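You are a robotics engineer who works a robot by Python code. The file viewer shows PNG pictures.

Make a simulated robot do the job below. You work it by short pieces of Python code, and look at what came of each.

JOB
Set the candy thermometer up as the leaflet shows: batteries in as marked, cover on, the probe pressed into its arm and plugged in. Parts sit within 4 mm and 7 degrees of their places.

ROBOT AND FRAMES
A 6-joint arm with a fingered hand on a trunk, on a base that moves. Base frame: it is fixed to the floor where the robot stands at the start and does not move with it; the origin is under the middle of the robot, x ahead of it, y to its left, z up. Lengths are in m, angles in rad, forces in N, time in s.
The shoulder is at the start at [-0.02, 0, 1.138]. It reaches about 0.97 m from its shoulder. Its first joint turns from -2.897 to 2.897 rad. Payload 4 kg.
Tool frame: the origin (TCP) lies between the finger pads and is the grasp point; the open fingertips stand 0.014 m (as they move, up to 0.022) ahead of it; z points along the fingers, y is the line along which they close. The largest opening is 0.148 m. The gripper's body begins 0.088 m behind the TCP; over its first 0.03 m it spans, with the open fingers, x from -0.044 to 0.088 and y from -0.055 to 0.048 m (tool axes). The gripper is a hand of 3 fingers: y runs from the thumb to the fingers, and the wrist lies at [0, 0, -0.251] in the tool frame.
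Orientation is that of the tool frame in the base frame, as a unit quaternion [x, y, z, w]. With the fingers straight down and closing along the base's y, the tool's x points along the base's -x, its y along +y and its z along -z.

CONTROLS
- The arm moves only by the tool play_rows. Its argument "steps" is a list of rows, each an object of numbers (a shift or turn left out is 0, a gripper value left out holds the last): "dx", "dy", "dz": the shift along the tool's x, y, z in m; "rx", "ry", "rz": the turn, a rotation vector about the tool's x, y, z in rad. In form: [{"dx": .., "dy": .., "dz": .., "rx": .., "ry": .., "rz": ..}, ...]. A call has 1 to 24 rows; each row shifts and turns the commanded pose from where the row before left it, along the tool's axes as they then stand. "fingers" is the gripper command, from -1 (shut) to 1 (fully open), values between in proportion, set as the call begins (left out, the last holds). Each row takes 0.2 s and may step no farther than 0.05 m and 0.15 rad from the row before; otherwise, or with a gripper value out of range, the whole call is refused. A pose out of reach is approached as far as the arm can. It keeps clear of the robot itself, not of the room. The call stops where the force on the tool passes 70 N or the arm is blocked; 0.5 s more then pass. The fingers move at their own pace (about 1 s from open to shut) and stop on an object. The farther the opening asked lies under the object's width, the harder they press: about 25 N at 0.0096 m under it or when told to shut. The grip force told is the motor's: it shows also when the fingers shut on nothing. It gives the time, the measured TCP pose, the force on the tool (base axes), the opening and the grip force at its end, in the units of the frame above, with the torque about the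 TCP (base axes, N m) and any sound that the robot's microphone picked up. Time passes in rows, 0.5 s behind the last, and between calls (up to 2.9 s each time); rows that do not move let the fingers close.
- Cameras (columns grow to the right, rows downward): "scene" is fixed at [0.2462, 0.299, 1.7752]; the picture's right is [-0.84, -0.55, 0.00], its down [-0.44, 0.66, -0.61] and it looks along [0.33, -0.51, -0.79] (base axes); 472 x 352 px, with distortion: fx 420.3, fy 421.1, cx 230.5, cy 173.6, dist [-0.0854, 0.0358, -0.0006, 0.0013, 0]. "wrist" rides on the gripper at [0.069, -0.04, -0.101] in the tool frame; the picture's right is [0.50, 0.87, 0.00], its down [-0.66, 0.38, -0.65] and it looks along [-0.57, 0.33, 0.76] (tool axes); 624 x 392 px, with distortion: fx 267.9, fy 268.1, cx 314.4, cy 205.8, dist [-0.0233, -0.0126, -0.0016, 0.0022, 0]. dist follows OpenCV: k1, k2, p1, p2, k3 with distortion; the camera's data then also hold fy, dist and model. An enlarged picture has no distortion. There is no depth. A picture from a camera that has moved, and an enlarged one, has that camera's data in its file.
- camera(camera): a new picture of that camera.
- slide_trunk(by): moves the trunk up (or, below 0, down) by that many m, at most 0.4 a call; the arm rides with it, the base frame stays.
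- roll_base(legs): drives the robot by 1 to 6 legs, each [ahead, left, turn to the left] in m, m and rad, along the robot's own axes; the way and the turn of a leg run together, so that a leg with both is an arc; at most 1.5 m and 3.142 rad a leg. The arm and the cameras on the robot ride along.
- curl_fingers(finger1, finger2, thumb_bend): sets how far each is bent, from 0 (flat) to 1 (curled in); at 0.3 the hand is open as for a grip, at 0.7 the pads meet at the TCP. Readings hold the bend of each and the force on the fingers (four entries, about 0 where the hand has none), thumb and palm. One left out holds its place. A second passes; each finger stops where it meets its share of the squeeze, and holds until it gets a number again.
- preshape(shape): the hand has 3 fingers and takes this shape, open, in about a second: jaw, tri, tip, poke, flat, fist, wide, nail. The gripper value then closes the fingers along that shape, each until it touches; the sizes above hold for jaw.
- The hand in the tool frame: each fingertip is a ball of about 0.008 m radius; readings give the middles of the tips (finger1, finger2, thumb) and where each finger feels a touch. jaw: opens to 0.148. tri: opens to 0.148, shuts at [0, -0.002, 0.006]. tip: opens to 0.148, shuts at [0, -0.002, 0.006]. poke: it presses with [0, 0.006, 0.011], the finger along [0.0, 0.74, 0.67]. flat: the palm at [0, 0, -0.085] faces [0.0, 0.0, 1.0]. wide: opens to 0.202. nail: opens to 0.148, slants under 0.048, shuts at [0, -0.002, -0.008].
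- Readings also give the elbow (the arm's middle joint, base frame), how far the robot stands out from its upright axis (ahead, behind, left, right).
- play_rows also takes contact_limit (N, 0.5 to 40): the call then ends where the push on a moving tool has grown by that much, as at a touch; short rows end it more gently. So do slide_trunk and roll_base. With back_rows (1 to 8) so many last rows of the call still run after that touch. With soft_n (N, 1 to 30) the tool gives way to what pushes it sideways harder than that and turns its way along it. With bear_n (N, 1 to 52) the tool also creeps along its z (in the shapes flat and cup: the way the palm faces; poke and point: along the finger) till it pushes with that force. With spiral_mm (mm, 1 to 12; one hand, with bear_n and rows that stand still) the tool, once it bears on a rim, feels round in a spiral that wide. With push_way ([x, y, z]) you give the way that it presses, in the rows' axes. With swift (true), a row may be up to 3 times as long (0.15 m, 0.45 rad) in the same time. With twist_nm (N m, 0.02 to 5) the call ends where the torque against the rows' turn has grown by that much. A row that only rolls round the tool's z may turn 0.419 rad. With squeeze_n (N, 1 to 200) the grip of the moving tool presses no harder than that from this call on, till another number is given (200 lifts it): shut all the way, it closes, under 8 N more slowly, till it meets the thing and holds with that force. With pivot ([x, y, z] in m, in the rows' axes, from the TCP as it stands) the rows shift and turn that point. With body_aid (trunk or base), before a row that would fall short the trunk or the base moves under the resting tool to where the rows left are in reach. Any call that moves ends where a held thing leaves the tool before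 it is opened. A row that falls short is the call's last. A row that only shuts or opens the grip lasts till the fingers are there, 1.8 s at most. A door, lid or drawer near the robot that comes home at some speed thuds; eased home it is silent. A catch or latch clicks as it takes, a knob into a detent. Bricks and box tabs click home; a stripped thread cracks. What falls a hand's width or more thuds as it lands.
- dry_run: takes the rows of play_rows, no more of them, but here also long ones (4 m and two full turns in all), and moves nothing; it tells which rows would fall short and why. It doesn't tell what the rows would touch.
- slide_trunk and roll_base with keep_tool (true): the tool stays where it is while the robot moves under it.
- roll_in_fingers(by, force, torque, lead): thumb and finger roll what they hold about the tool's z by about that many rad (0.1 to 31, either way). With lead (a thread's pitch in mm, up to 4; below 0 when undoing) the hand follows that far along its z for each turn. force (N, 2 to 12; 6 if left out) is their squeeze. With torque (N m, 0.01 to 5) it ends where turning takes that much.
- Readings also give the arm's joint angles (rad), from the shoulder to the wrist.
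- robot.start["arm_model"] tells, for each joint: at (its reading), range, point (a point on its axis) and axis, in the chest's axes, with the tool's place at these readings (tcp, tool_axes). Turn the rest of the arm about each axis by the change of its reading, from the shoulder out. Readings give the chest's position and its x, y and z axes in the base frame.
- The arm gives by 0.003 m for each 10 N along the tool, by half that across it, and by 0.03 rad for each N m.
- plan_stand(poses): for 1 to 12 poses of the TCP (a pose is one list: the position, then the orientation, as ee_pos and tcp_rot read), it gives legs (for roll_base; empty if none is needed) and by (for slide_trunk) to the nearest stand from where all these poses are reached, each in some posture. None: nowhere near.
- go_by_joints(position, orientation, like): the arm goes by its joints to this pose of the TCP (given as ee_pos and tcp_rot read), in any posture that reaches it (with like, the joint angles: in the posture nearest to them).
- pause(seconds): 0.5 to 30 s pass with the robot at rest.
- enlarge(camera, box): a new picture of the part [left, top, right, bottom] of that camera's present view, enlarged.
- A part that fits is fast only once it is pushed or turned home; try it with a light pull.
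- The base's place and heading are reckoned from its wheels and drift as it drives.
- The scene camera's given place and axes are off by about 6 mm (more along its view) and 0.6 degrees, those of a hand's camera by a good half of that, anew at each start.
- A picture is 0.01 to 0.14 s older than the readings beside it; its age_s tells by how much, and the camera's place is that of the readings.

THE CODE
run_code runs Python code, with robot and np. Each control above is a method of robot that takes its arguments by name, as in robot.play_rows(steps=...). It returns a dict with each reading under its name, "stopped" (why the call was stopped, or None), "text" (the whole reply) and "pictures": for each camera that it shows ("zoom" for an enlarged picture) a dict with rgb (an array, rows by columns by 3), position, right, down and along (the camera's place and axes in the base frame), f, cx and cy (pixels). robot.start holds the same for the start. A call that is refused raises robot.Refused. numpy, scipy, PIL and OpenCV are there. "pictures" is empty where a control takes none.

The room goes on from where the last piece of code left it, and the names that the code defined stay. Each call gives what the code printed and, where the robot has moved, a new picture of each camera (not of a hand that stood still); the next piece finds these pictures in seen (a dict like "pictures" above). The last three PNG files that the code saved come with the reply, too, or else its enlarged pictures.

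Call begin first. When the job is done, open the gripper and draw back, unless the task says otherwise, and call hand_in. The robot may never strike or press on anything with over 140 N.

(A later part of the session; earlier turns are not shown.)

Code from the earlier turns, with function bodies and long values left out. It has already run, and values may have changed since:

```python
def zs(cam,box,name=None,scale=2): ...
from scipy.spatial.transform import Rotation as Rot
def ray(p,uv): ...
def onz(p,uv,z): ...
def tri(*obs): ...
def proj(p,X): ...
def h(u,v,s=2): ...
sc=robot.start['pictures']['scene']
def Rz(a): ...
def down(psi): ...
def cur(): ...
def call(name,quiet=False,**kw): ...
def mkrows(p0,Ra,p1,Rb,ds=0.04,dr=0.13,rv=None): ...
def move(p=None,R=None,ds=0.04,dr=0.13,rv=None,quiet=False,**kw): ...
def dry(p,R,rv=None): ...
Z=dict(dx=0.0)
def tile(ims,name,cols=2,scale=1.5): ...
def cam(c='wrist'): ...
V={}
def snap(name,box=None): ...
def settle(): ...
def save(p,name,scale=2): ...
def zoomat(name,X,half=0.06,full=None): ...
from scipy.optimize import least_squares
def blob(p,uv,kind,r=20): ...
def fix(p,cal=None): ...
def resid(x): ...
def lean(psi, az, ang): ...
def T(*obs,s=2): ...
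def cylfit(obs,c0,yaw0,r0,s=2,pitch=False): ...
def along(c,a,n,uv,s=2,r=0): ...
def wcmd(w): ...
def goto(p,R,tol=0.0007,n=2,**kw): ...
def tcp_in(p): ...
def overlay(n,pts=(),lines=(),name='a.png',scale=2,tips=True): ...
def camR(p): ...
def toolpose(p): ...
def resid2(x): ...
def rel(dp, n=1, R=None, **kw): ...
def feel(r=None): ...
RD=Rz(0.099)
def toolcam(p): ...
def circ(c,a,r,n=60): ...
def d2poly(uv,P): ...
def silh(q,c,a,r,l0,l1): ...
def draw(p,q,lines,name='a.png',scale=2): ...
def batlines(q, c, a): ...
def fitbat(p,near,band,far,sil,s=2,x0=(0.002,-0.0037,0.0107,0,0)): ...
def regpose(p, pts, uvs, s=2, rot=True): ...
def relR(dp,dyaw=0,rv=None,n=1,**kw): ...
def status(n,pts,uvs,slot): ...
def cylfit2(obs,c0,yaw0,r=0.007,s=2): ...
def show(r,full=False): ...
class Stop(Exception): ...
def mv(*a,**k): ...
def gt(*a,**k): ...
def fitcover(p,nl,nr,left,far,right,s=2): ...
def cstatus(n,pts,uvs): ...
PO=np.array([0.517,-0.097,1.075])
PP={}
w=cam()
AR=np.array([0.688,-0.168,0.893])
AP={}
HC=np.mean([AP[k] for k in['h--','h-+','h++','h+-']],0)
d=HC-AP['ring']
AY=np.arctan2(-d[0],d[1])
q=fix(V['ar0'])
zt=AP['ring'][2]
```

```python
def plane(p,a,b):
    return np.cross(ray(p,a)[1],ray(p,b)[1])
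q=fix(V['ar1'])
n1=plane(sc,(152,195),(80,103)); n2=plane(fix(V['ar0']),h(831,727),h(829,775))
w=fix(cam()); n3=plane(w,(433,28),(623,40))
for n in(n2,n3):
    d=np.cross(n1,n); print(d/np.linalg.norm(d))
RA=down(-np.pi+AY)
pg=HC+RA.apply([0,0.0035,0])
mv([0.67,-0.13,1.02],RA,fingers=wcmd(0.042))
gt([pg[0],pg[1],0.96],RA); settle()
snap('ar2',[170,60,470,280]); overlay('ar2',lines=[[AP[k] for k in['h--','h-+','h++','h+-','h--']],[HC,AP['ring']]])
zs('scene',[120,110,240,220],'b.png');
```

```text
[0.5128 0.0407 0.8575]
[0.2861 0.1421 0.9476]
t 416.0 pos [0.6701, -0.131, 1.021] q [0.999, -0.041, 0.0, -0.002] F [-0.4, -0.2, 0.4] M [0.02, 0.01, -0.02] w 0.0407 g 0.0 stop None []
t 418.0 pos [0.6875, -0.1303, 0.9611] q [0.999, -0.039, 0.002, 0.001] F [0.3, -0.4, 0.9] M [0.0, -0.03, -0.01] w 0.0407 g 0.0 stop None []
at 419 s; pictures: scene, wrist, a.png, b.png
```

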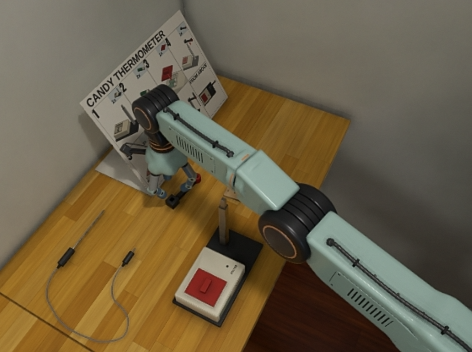

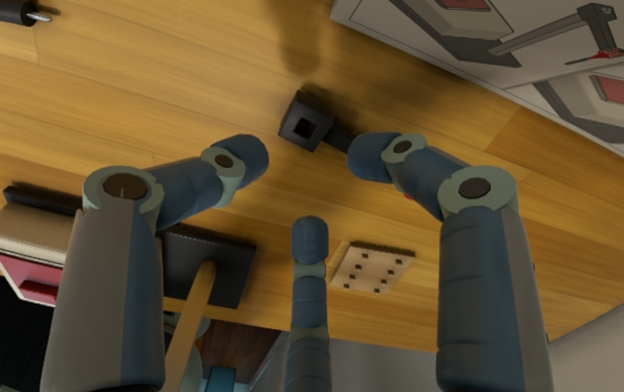

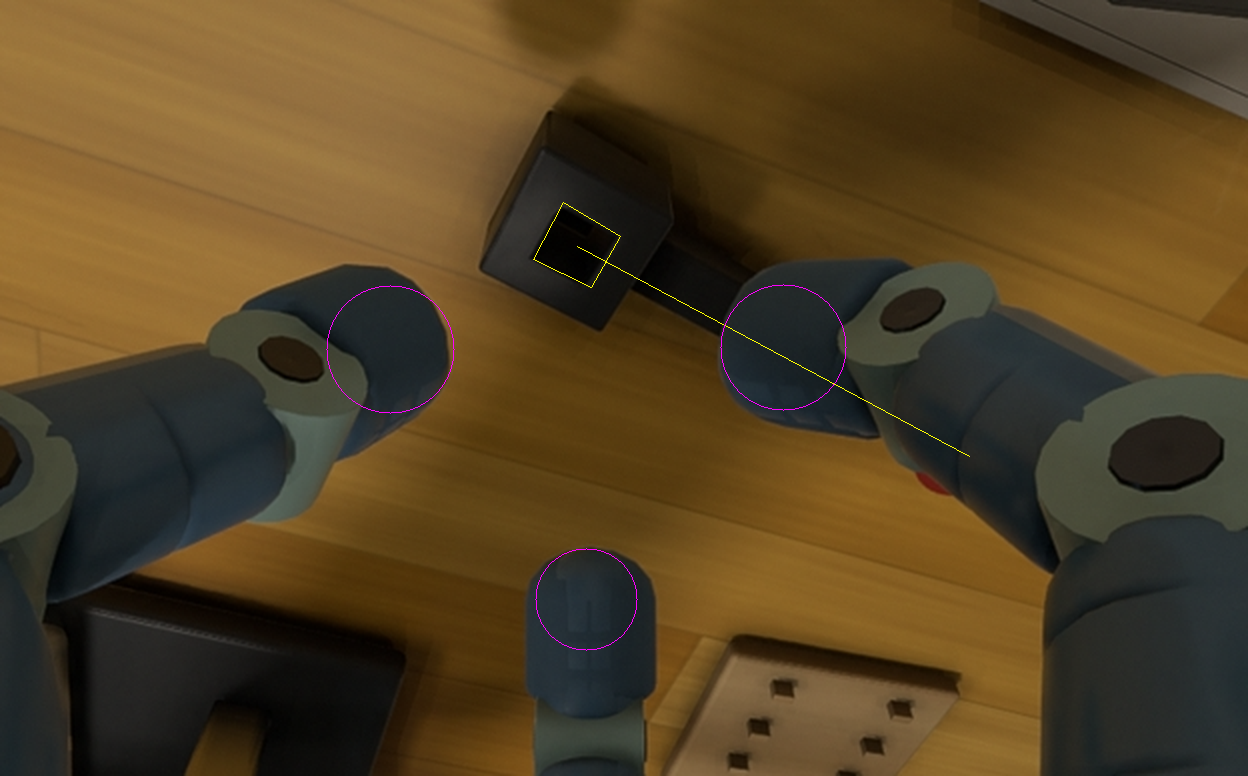

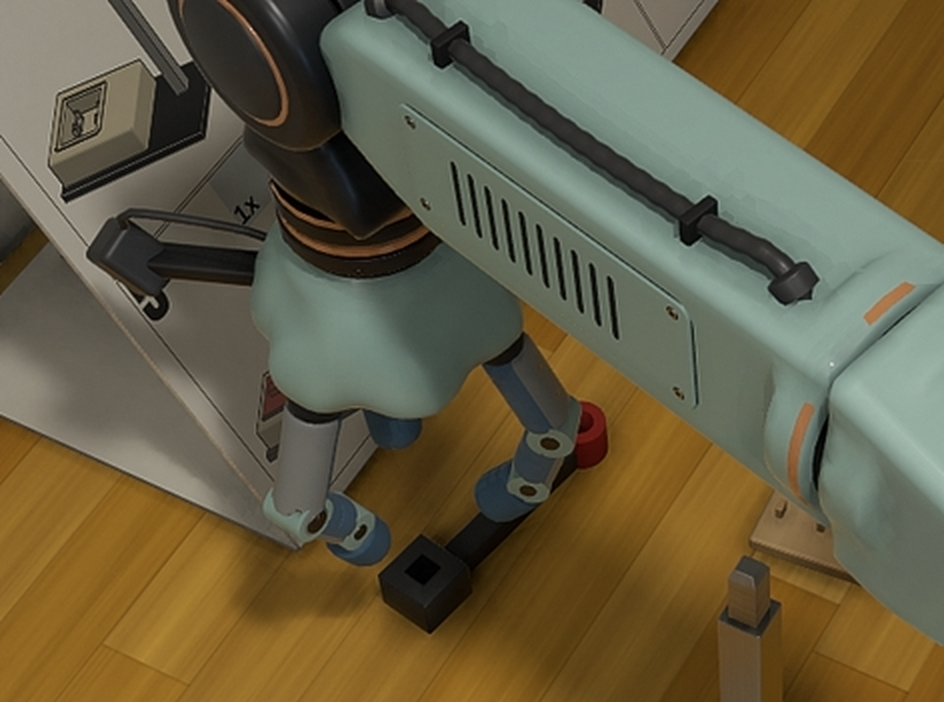

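```python
gt([pg[0],pg[1],0.925],RA,contact_limit=3)
r=rel([0,0,0.8975-cur()[0][2]],14,contact_limit=2.5); feel()
snap('ar3',[170,60,470,280])
r=call('play_rows',steps=[Z]*8,fingers=wcmd(0.016),squeeze_n=12); feel()
snap('ar4',[170,60,470,280])
r=rel([0,0,0.008],4); feel()
call('pause',seconds=2); feel()
snap('ar5',[170,60,470,280]); tile([V['ar3'],V['ar4'],V['ar5']],'a.png',scale=1.3)
zs('scene',[140,150,220,220],'b.png');
```

```text
t 421.6 pos [0.6893, -0.13, 0.9246] q [0.999, -0.039, 0.002, 0.0] F [0.2, -0.9, 0.3] M [0.01, 0.0, -0.01] w 0.0407 g 0.1 stop None []
t 424.9 pos [0.6914, -0.129, 0.8979] q [0.999, -0.039, 0.002, 0.0] F [0.2, 0.1, -0.3] M [0.02, -0.03, -0.03] w 0.0407 g 0.1 stop None []
  ff [0.0, 0.1, 0.0, 0.0, 0.0, 0.1] tips [[0.0254, 0.0136, 0.0064], [-0.0255, 0.0139, 0.0059], [0.0007, -0.0289, 0.0061]] touch None mean None bend [0.59, 0.59, 0.59] []
t 427.1 pos [0.6914, -0.129, 0.8975] q [0.999, -0.039, 0.002, 0.0] F [-1.4, 1.1, -0.6] M [-0.01, -0.02, -0.01] w 0.0302 g 12.7 stop None []
  ff [7.9, 8.1, 0.0, 0.0, 6.5, 0.0] tips [[0.018, 0.0083, 0.0046], [-0.0187, 0.0089, 0.0056], [0.0001, -0.0193, 0.0041]] touch [[0.0127, 0.009, 0.0049], [-0.0136, 0.0093, 0.0048], [-0.0001, -0.0132, 0.0033]] mean [-0.02, 0.11, -0.15] bend [0.64, 0.64, 0.63] []
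t 428.2 pos [0.6915, -0.1299, 0.9076] q [0.999, -0.039, 0.002, 0.0] F [0.3, -0.5, -0.7] M [-0.01, -0.01, -0.01] w 0.03 g 11.8 stop None []
  ff [9.2, 9.0, 0.0, 0.1, 6.0, 0.0] tips [[0.0177, 0.0101, 0.0052], [-0.0184, 0.0101, 0.0049], [0.0, -0.0179, 0.0043]] touch [[0.0132, 0.0095, 0.0051], [-0.0129, 0.01, 0.0044], [-0.0005, -0.0119, 0.004]] mean None bend [0.64, 0.63, 0.63] []
t 430.2 pos [0.6913, -0.1299, 0.9074] q [0.999, -0.039, 0.002, 0.0] F [-0.7, -0.7, 0.3] M [0.04, 0.0, -0.01] w 0.0299 g 12.2 stop None []
  ff [9.5, 9.6, 0.0, 0.0, 5.7, 0.1] tips [[0.0177, 0.0101, 0.0052], [-0.0184, 0.0101, 0.0049], [0.0, -0.0179, 0.0043]] touch [[0.0125, 0.0103, 0.005], [-0.0125, 0.0097, 0.0049], [0.0, -0.0112, 0.0032]] mean [-0.16, -0.07, -0.7] bend [0.64, 0.63, 0.63] []
at 430 s; pictures: scene, wrist, a.png, b.png
```

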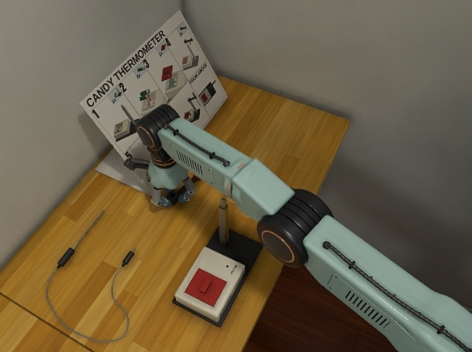

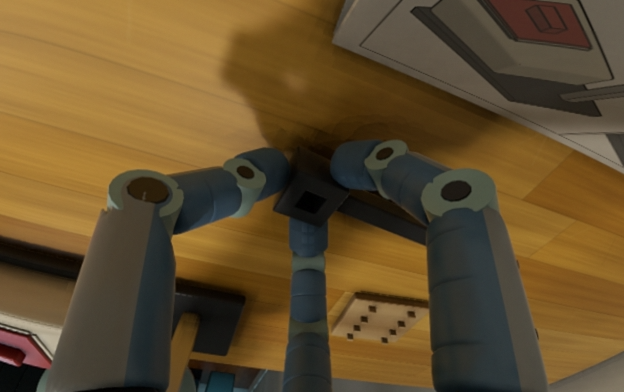

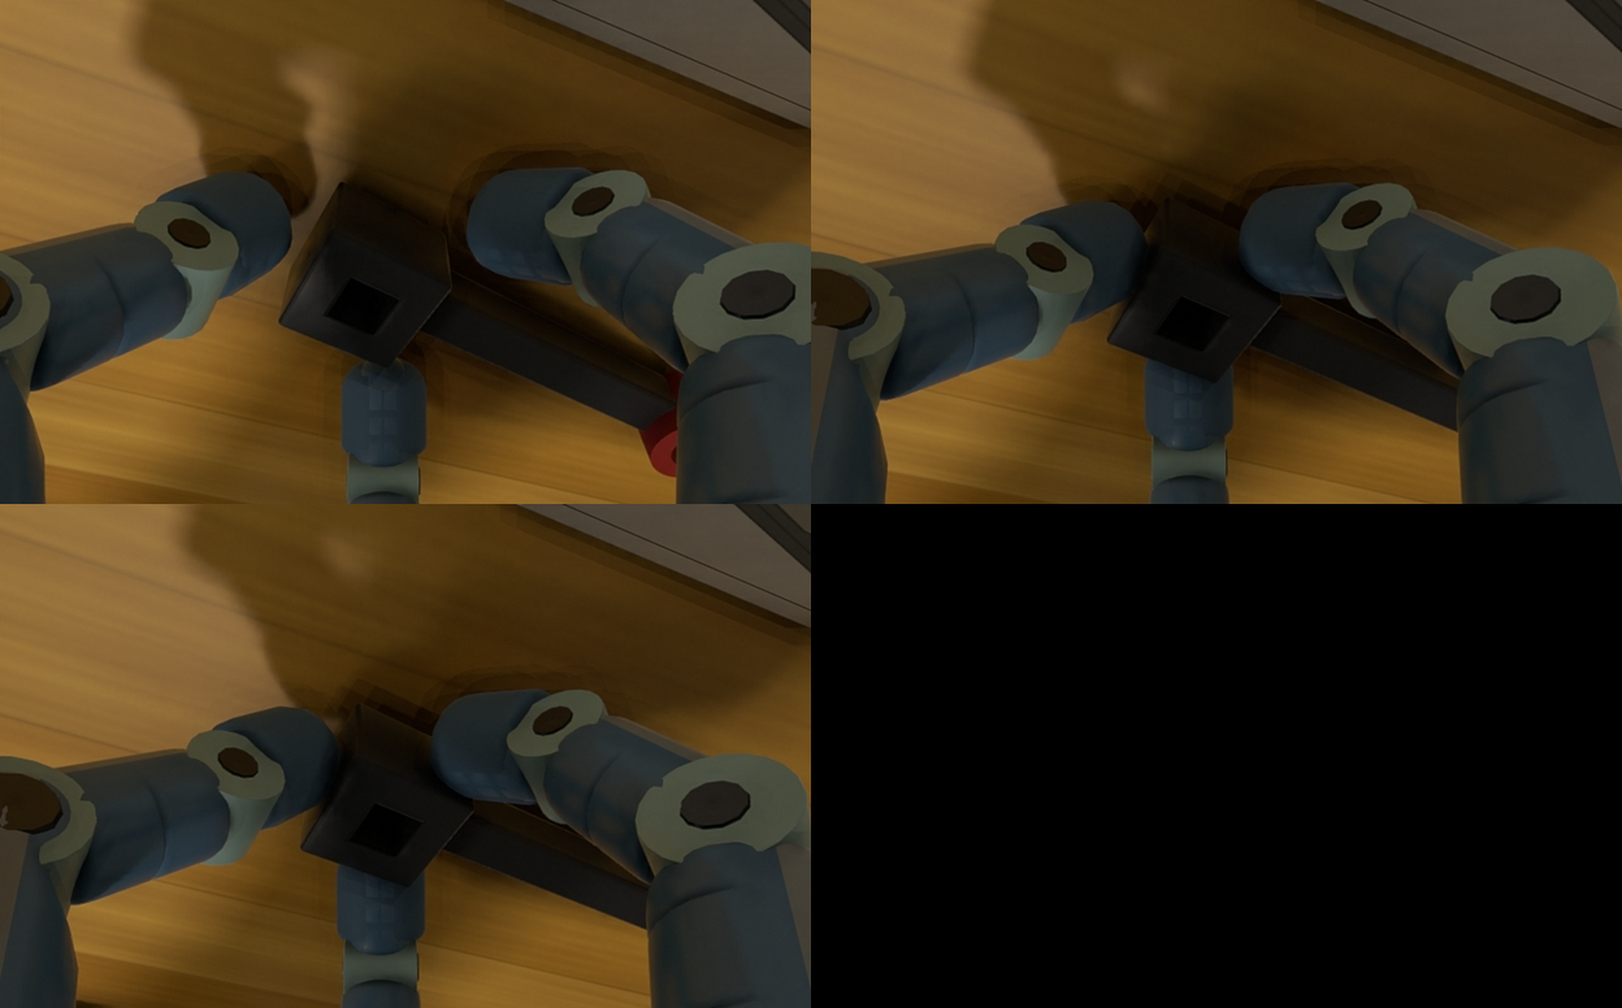

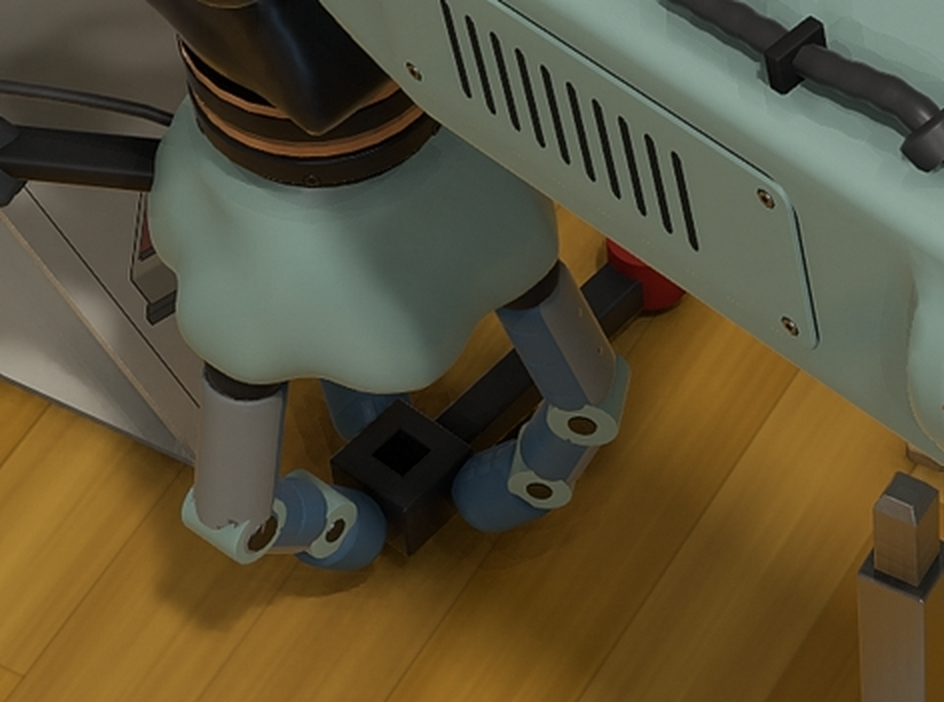

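```python
mv([0.68,-0.13,0.95],RA,ds=0.012); feel()
RP=down(-np.pi+0.099)
mv([0.63,-0.12,1.13],RP,ds=0.02); feel()
PT0=np.array([0.5158,-0.0991,1.078])
gt([PT0[0],PT0[1],1.12],RP,ds=0.02); settle(); feel()
snap('ar6',[235,110,445,270])
def bright(p,g=0.55):
    q=dict(p); q['rgb']=(255*(p['rgb']/255.)**g).astype(np.uint8); return q
save(bright(V['ar6']),'a.png')
S3=zs('scene',[185,150,265,225],'b.png')
```

```text
t 431.5 pos [0.6797, -0.1307, 0.9473] q [0.999, -0.04, -0.002, 0.002] F [0.1, -0.1, -0.5] M [0.02, 0.03, -0.03] w 0.0303 g 11.7 stop None []
  ff [10.2, 10.4, 0.0, 0.1, 5.0, 0.1] tips [[0.0177, 0.0101, 0.0052], [-0.0184, 0.0101, 0.0049], [0.0, -0.0179, 0.0043]] touch [[0.013, 0.0097, 0.0046], [-0.0131, 0.0101, 0.0052], [-0.0001, -0.0129, 0.004]] mean None bend [0.64, 0.64, 0.63] []
t 434.0 pos [0.631, -0.1181, 1.1322] q [0.999, 0.045, 0.0, 0.0] F [0.1, 0.2, -0.4] M [0.01, 0.0, 0.04] w 0.0294 g 11.8 stop None []
  ff [11.2, 11.1, 0.0, 0.0, 4.2, 0.0] tips [[0.0177, 0.0101, 0.0052], [-0.0184, 0.0101, 0.0049], [0.0, -0.0179, 0.0043]] touch [[0.0129, 0.0099, 0.0052], [-0.0131, 0.0097, 0.0051], [-0.0011, -0.0128, 0.0052]] mean None bend [0.64, 0.64, 0.63] []
t 436.7 pos [0.5154, -0.0991, 1.1208] q [0.999, 0.05, 0.002, 0.0] F [-1.1, -0.4, -0.9] M [0.02, 0.0, -0.03] w 0.0294 g 11.7 stop None []
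  ff [11.1, 10.8, 0.0, 0.0, 4.1, 0.0] tips [[0.0177, 0.0101, 0.0052], [-0.0184, 0.0101, 0.0049], [0.0, -0.0179, 0.0043]] touch [[0.0132, 0.0094, 0.0053], [-0.013, 0.0104, 0.0051], [0.0005, -0.0128, 0.0043]] mean [0.13, -0.04, -0.46] bend [0.64, 0.64, 0.63] []
at 437 s; pictures: scene, wrist, a.png, b.png
```

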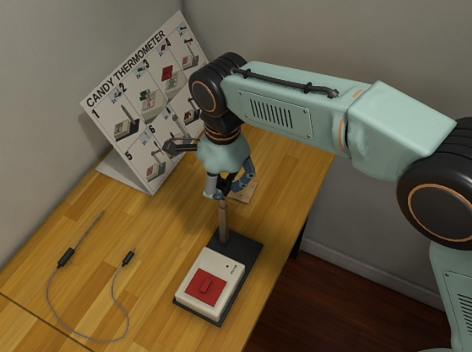

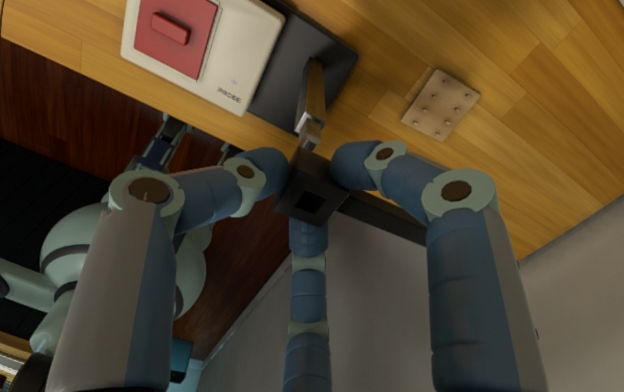

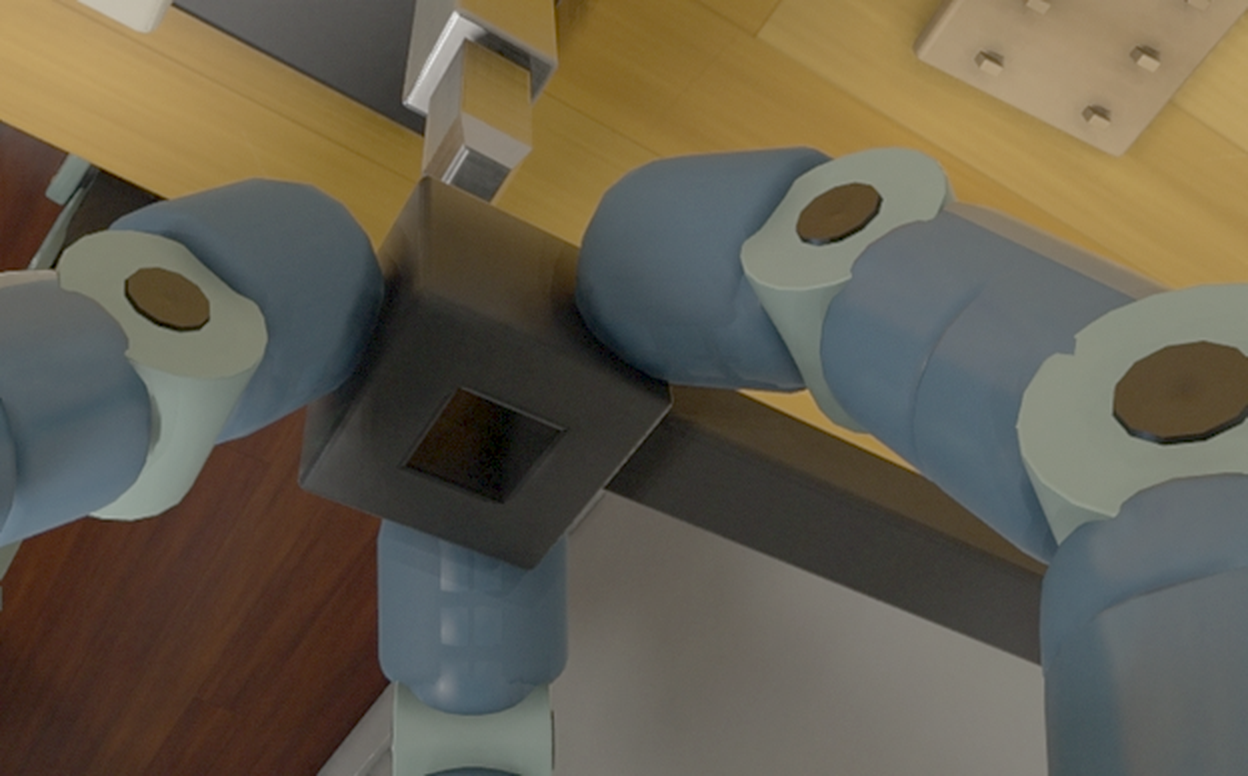

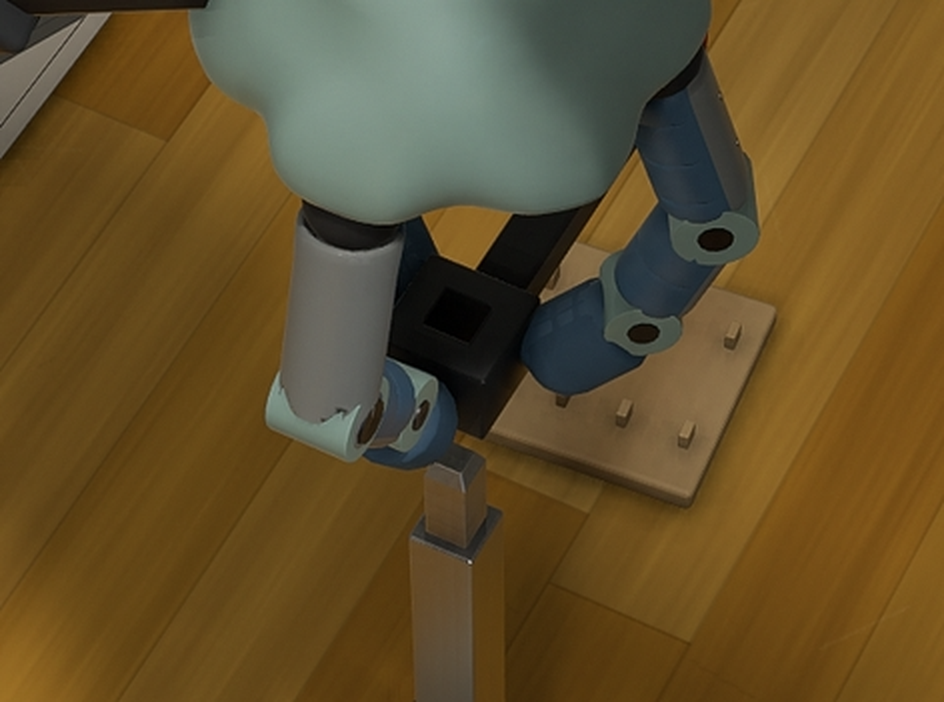

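```python
def pnp(q,model,uvs,x0,lines=(),s=2,w=None):
    model=np.array(model); U=np.array([h(*uv,s) for uv in uvs])
    def f(x):
        R=Rot.from_rotvec(x[3:]); o=list((proj(q,R.apply(model)+x[:3])-U).ravel())
        for (A,B),pts in lines:
            P=proj(q,R.apply([A,B])+x[:3]); d=P[1]-P[0]; d/=np.linalg.norm(d)
            o+=[d[0]*(h(*uv,s)[1]-P[0][1])-d[1]*(h(*uv,s)[0]-P[0][0]) for uv in pts]
        if w is not None: o+=list((x-np.array(x0))*w)
        return np.array(o)
    r=least_squares(f,x0,x_scale=[.001]*3+[.02]*3); print(r.x,r.fun.round(1)); return r.x
B=0.0126;Hh=0.00565
q=toolcam(V['ar6'])
xa=pnp(q,[[-B,-B,0],[-B,B,0],[B,B,0],[B,-B,0.0188],[Hh,-Hh,0],[Hh,Hh,0],[-Hh,Hh,0],[-Hh,-Hh,0]],[(300,484),(531,568),(671,402),(428,177),(459,388),(567,429),(503,503),(401,467)],[0,0,-0.004,0,0,0],
   lines=[(([-0.0055,0.0126,0.0062],[-0.0055,0.08,0.0062]),[(606,489),(1040,664)])])
PM=PT0+RD.apply(np.array([[7.2,7.2,-26.5],[7.2,-7.2,-26.5],[-7.2,7.2,-26.5],[4.8,4.8,-4.3],[4.8,-4.8,-4.3],[-4.8,4.8,-4.3]])/1000)
dx=regpose(V['ar6'],PM,[(456,12),(556,66),(405,104),(461,111),(531,147),(423,172)])
tp,tR=toolpose(V['ar6']); Ra_=tR*Rot.from_rotvec(xa[3:])
hb=tp+tR.apply(xa[:3])+Ra_.apply([0,0,0.019]); ht=tp+tR.apply(xa[:3])
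print('hole bottom rel peg top',RD.inv().apply(hb-PT0-dx[:3])*1000,'rot',(Ra_*RP.inv()).as_rotvec())
# scene check
sp=onz(S3,h(456,461),1.078); sh=onz(S3,h(459,314),1.078+ht[2]-PT0[2]-dx[2]); print('scene',RD.inv().apply(sh-sp)*1000,'wrist top',RD.inv().apply(ht-PT0-dx[:3])*1000, sp)
```

```text
[-0.0024  0.0017 -0.0045  0.0698  0.0581 -0.0076] [ 1.2  0.8 -0.4 -1.2  0.5  1.9 -0.7 -0.6 -0.5 -1.5 -0.3 -0.2  1.1 -0.1 -0.1 -1.3 -3.2  0.8]
reg [-0.0005  0.0006  0.001   0.0017] [ 1.  -0.1 -1.5 -0.3  1.  -0.6 -0.1 -0.5 -0.2  0.3 -0.1  1.1  0.1  0.5]
hole bottom rel peg top [-0.9129 -1.4636 27.4744] rot [ 0.0793 -0.0551  0.0071]
scene [ 1.2459 -4.9642 46.3858] wrist top [-2.0977 -2.8621 46.3858] [ 0.5168 -0.0863  1.078 ]
at 437 s; pictures: none, as the robot has not moved
```

```python
def crop(p,box):
    q=dict(p); l,t,r_,b=box; q['rgb']=p['rgb'][t:b,l:r_]; q['cx']=p['cx']-l; q['cy']=p['cy']-t; return q
V['ar3c']=crop(V['ar3'],(200,120,540,380)); save(bright(V['ar3c']),'a.png',4)
V['ar2c']=crop(V['ar2'],(220,40,400,180)); save(bright(V['ar2c']),'b.png',5)
V['ar6c']=crop(V['ar6'],(140,70,540,350)); save(bright(V['ar6c']),'c.png',3)
```

```text
at 437 s; pictures: a.png, b.png, c.png
```

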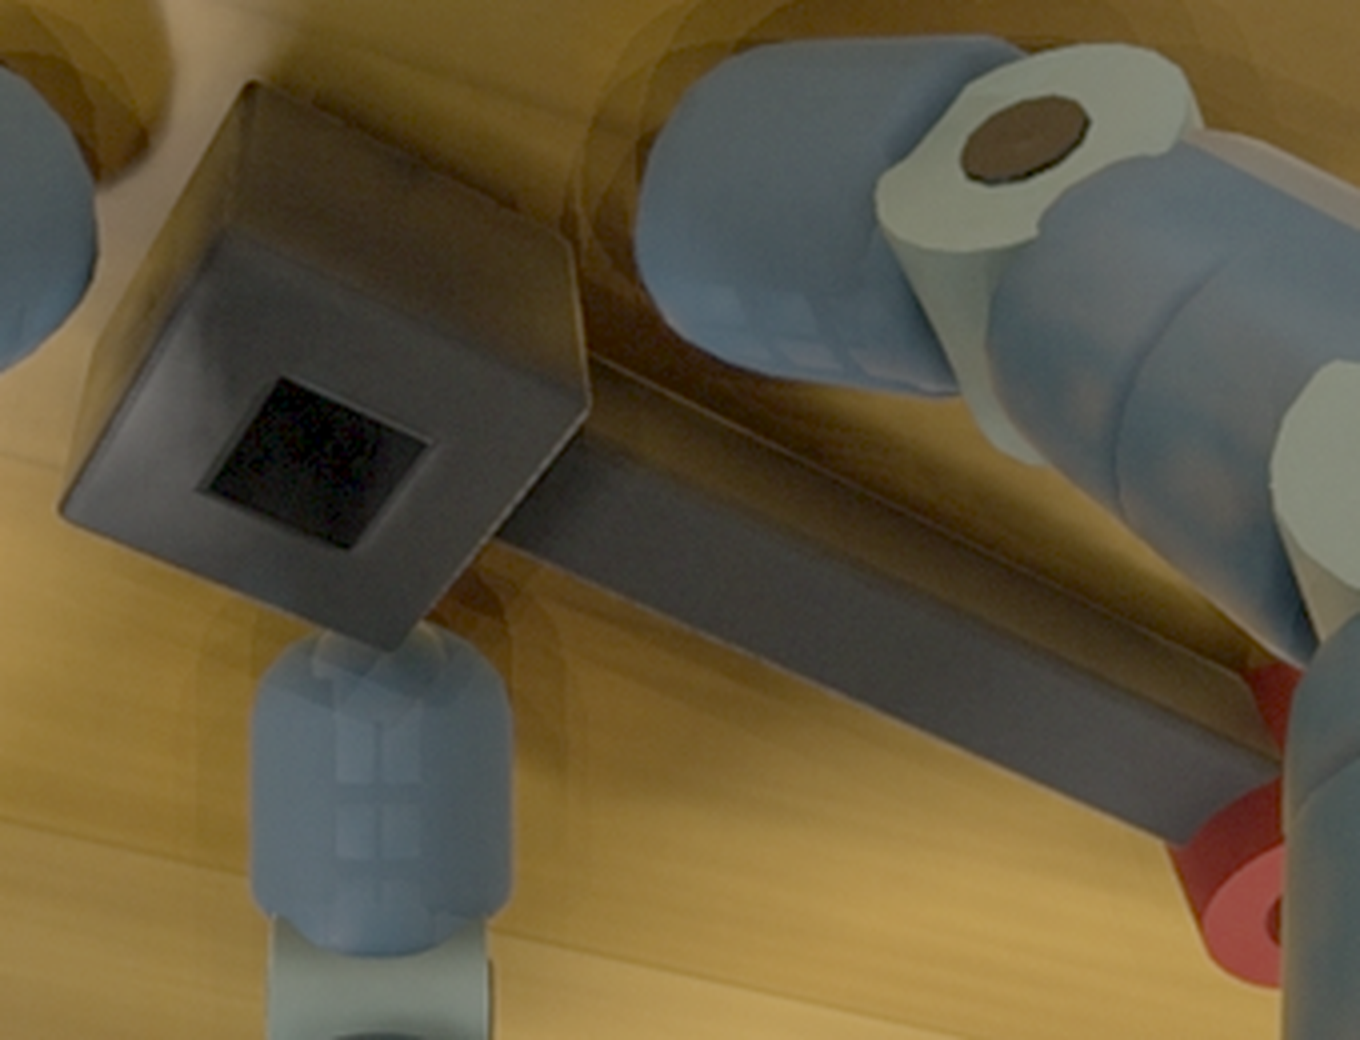

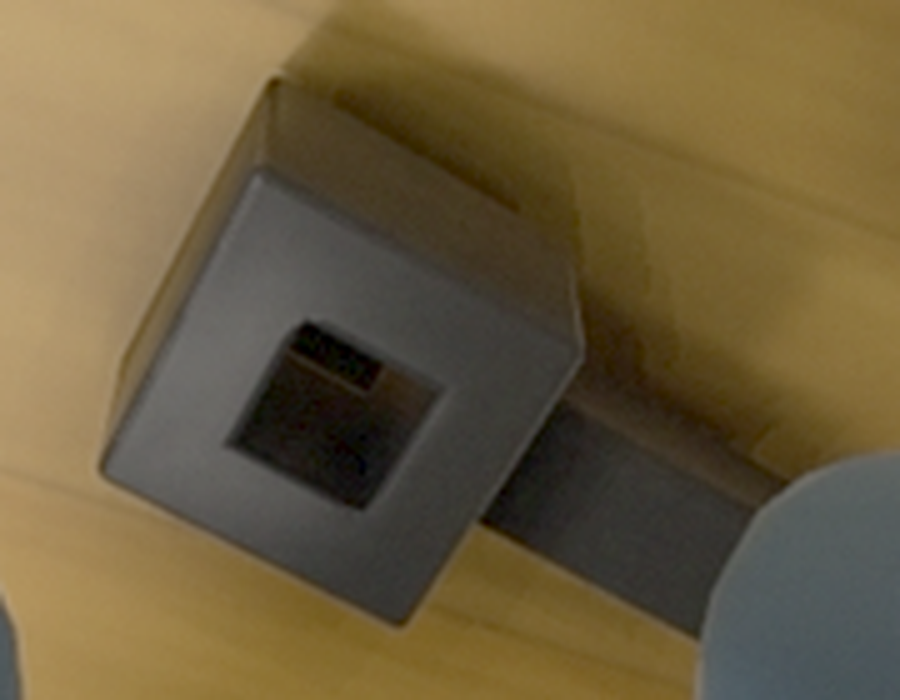

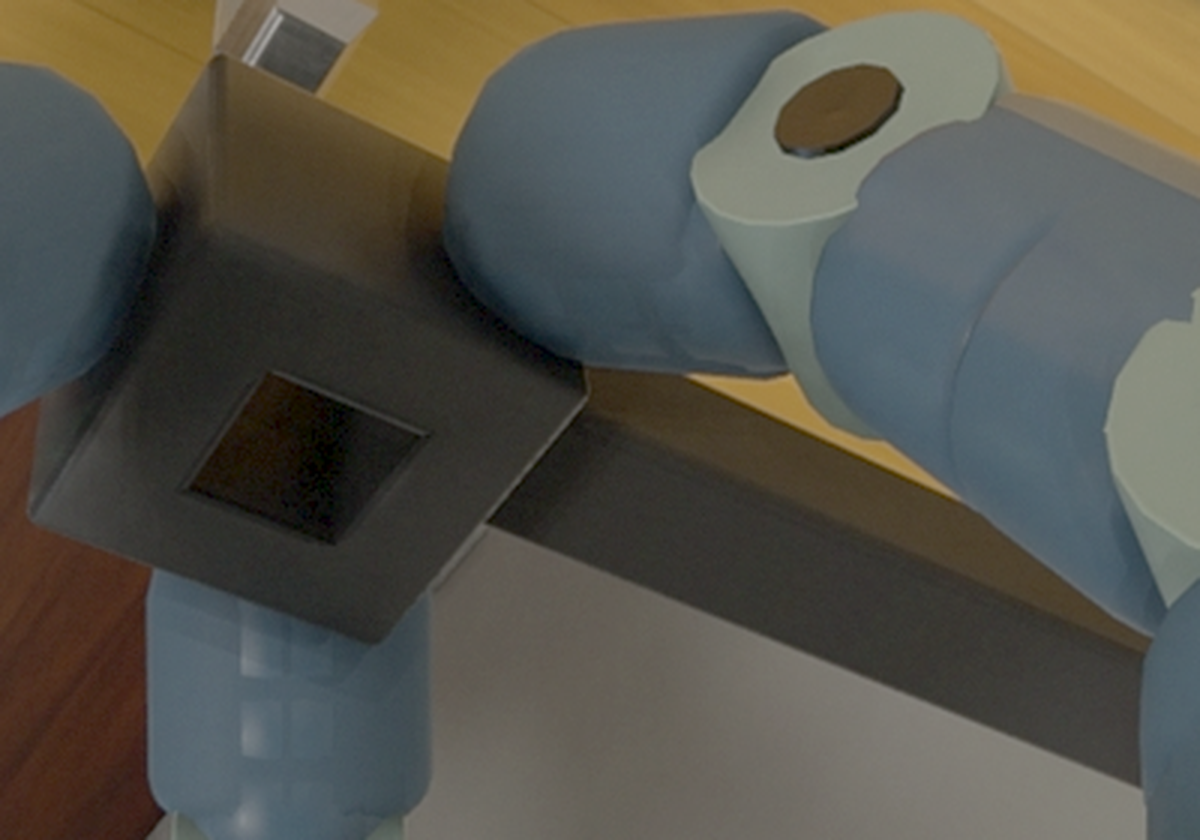

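```python
def armmodel(m):
    B=0.0127; H,Hh,zb,zb2=m
    pts=[[-B,-B,0],[-B,B,0],[B,B,0],[B,-B,H],[Hh,-Hh,0],[Hh,Hh,0],[-Hh,Hh,0],[-Hh,-Hh,0]]
    return pts,[([-0.0055,0.0126,zb],[-0.0055,0.08,zb]),([0.0055,0.0126,zb2],[0.0055,0.08,zb2])]
def armres(q,x,m,uvs,l1,l2,s):
    pts,L=armmodel(m); R=Rot.from_rotvec(x[3:]); U=np.array([h(*uv,s) for uv in uvs])
    o=list((proj(q,R.apply(pts)+x[:3])-U).ravel())
    for (A,B_),pp in zip(L,(l1,l2)):
        P=proj(q,R.apply([A,B_])+x[:3]); d=P[1]-P[0]; d/=np.linalg.norm(d)
        o+=[d[0]*(h(*uv,s)[1]-P[0][1])-d[1]*(h(*uv,s)[0]-P[0][0]) for uv in pp]
    return np.array(o)
q3=toolcam(V['ar3c']); o3=([(58,513),(393,653),(591,408),(252,81),(281,373),(437,442),(352,554),(195,490)],[(497,537),(840,690),(1165,845)],[(592,353),(900,505),(1245,675)],4)
r=least_squares(lambda y:armres(q3,np.r_[y[:3],0,0,y[3]],y[4:],*o3),[0,-.003,-.004,0,.019,.0057,.006,.016],x_scale=.001); print(r.x,r.fun.round(1)); AM=r.x[4:]
r=least_squares(lambda x:armres(q3,x,AM,*o3),[0,-.003,-.004,0,0,0],x_scale=.001); print('flat',r.x)
q6=toolcam(V['ar6c']); o6=([(29,517),(377,645),(589,393),(221,54),(271,369),(433,434),(335,548),(180,490)],[(488,523),(815,655),(1140,788)],[(690,376),(950,496)],3)
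r=least_squares(lambda x:armres(q6,x,AM,*o6),[0,0,-.004,0,0,0],x_scale=.001); print('held',r.x,r.fun.round(1)); xa=r.x
def astatus(n,dx):
    tp,tR=toolpose(V[n]); Ra_=tR*Rot.from_rotvec(xa[3:])
    hb=tp+tR.apply(xa[:3])+Ra_.apply([0,0,AM[0]]); e=hb-PT0-dx[:3]; rot=(Ra_*RP.inv()).as_rotvec()
    print('hole bottom rel peg top',RD.inv().apply(e)*1000,'rot',rot); return e,rot,hb-tp
e,rot,off=astatus('ar6',dx); print(toolpose(V['ar3'])[0],(toolpose(V['ar3'])[1]*RA.inv()).as_rotvec())
```

```text
[-0.0026 -0.0034 -0.0012  0.0019  0.0195  0.0056  0.0088  0.0206] [ 0.3  1.4 -0.7  1.2 -0.6 -0.1  0.   0.  -0.1 -1.6 -0.2 -0.6 -0.2  0.2  1.5 -0.3 -0.1 -0.7  0.9  0.7  0.  -0.8]
flat [-0.0027 -0.0034 -0.0011  0.0039  0.0128  0.0054]
held [-0.0028  0.002  -0.004   0.0652  0.0071  0.0108] [ 0.9  1.5 -1.7  0.9  0.1  1.3 -0.2 -0.  -0.  -1.4 -0.9 -0.5  0.5  0.   0.7 -0.7  0.6 -0.1 -0.2  0.7  0.2]
hole bottom rel peg top [-2.2737 -1.8061 26.3633] rot [ 0.0698 -0.0047 -0.0113]
[ 0.69   -0.1291  0.8988] [-0.0028 -0.0022  0.0023]
at 437 s; pictures: none, as the robot has not moved
```

```python
pc=np.array(q6['position']); xa[:3]=pc+(xa[:3]-pc)*0.968; print(xa)
e,rot,off=astatus('ar6',dx)
dp=-e*[1,1,0]+(off-Rot.from_rotvec(-rot).apply(off))
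print(dp)
relR(dp+[0,0,-0.012],rv=-rot,n=5)
rel([0,0,-0.012],6,contact_limit=2.5); settle(); feel()
snap('ar7',[235,110,445,270]); save(bright(V['ar7']),'a.png')
S4=zs('scene',[195,165,255,225],'b.png')
```

```text
[-0.0006  0.0008 -0.0069  0.0652  0.0071  0.0108]
hole bottom rel peg top [-0.125  -0.6333 29.3532] rot [ 0.0698 -0.0047 -0.0113]
[ 0.0001  0.0015 -0.    ]
t 438.6 pos [0.5168, -0.0962, 1.1094] q [0.998, 0.054, -0.002, 0.033] F [-0.6, 0.4, -0.1] M [0.03, -0.05, 0.02] w 0.0294 g 12.1 stop None []
t 440.1 pos [0.5162, -0.0969, 1.0983] q [0.998, 0.054, -0.002, 0.033] F [0.2, 0.3, 0.2] M [0.05, -0.01, 0.02] w 0.0293 g 12.0 stop None []
  ff [11.5, 11.6, 0.1, 0.1, 3.3, 0.0] tips [[0.0177, 0.0101, 0.0052], [-0.0182, 0.0098, 0.004], [0.0, -0.0179, 0.0043]] touch [[0.0132, 0.01, 0.0046], [-0.0131, 0.0103, 0.0046], [-0.0004, -0.0113, 0.0055]] mean [-0.24, 0.29, -0.34] bend [0.64, 0.64, 0.63] []
at 441 s; pictures: scene, wrist, a.png, b.png
```

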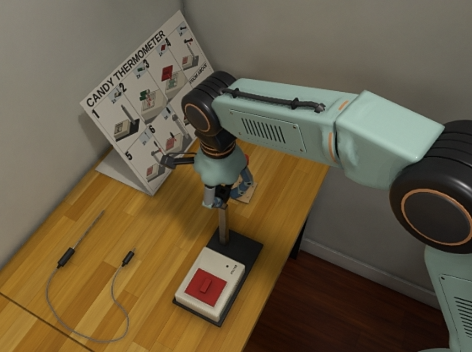

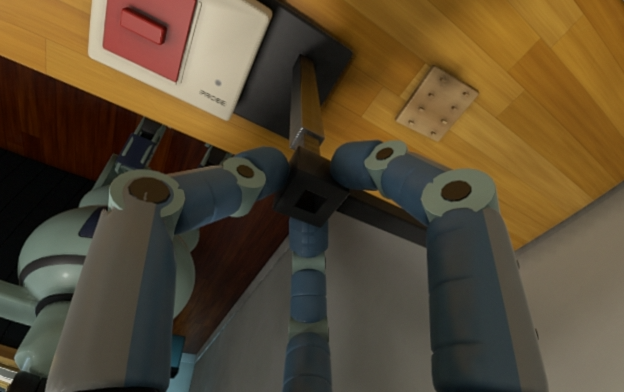

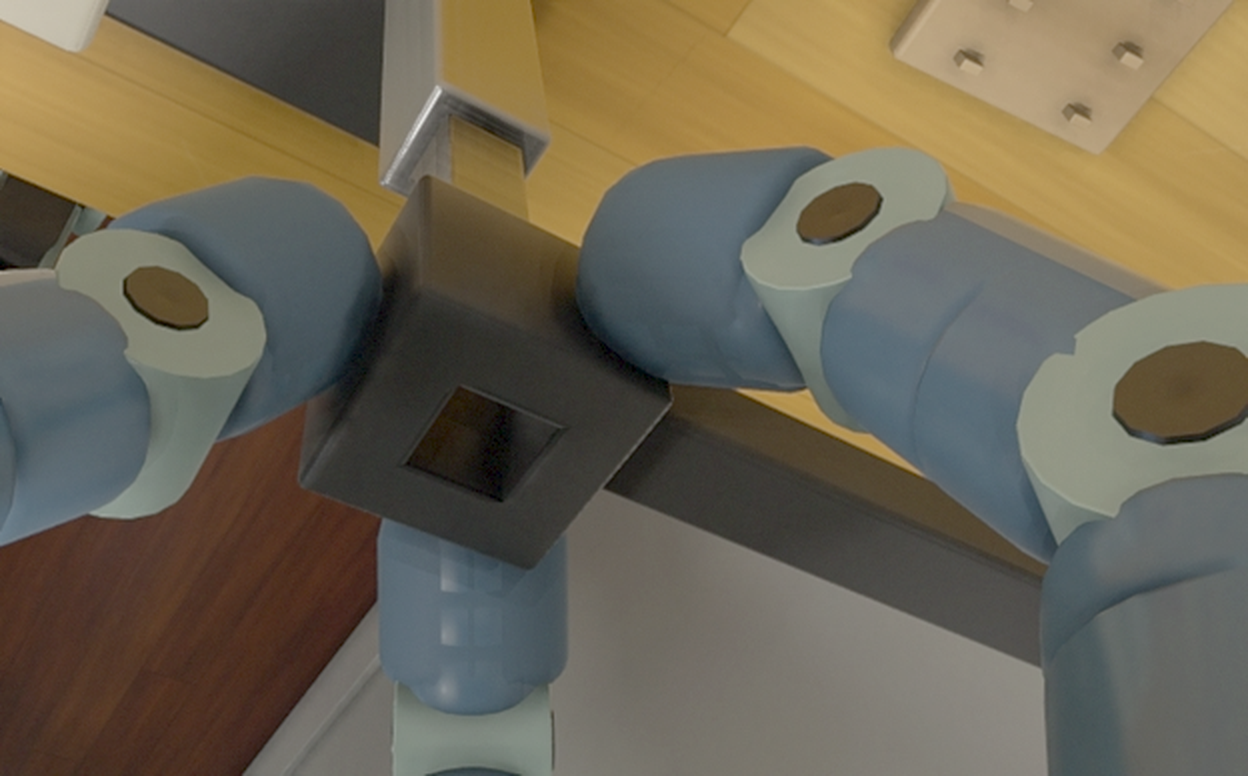

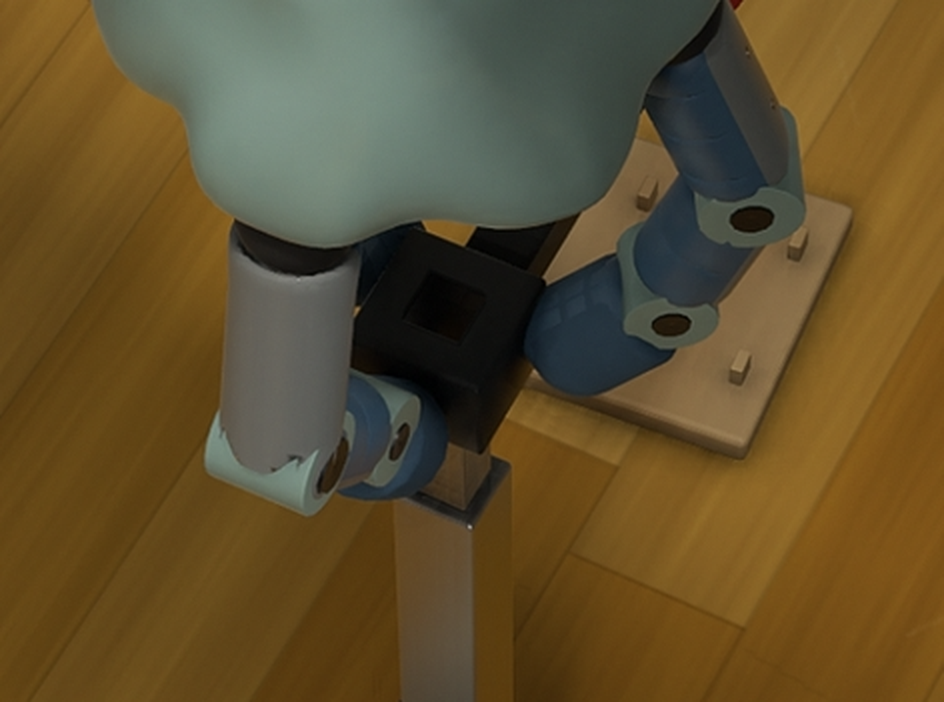

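```python
dx=regpose(V['ar7'],PM[:3],[(440,86),(549,141),(381,186)])
e,rot,off=astatus('ar7',dx)
if np.linalg.norm(e[:2])<0.004:
    rel(-e*[1,1,0]+[0,0,-0.002],2)
    r=rel([0,0,-0.03],24,contact_limit=3); feel()
snap('ar8',[235,110,445,270]); save(bright(V['ar8']),'a.png')
S4=zs('scene',[195,165,255,225],'b.png')
```

```text
reg [0.0007 0.0018 0.0028 0.0075] [ 0.   0.3 -0.9  0.3  0.8 -0.8  0.4  1.4]
hole bottom rel peg top [ 0.0553 -0.1851  4.6659] rot [-0.0006 -0.0011  0.0016]
t 441.5 pos [0.5177, -0.0969, 1.0952] q [0.998, 0.054, -0.003, 0.032] F [0.2, 0.0, -0.3] M [0.05, 0.05, 0.03] w 0.0293 g 12.3 stop None []
t 446.8 pos [0.5154, -0.0964, 1.0659] q [0.998, 0.054, -0.003, 0.032] F [-0.6, -0.7, 0.2] M [0.03, 0.03, 0.0] w 0.0294 g 11.7 stop None []
  ff [11.3, 11.4, 0.0, 0.0, 2.8, 0.0] tips [[0.0177, 0.0101, 0.0052], [-0.0182, 0.0108, 0.0049], [0.0, -0.0179, 0.0043]] touch [[0.0129, 0.0102, 0.0048], [-0.013, 0.0101, 0.0049], [0.0004, -0.0121, 0.0049]] mean None bend [0.64, 0.64, 0.63] []
at 447 s; pictures: scene, wrist, a.png, b.png
```

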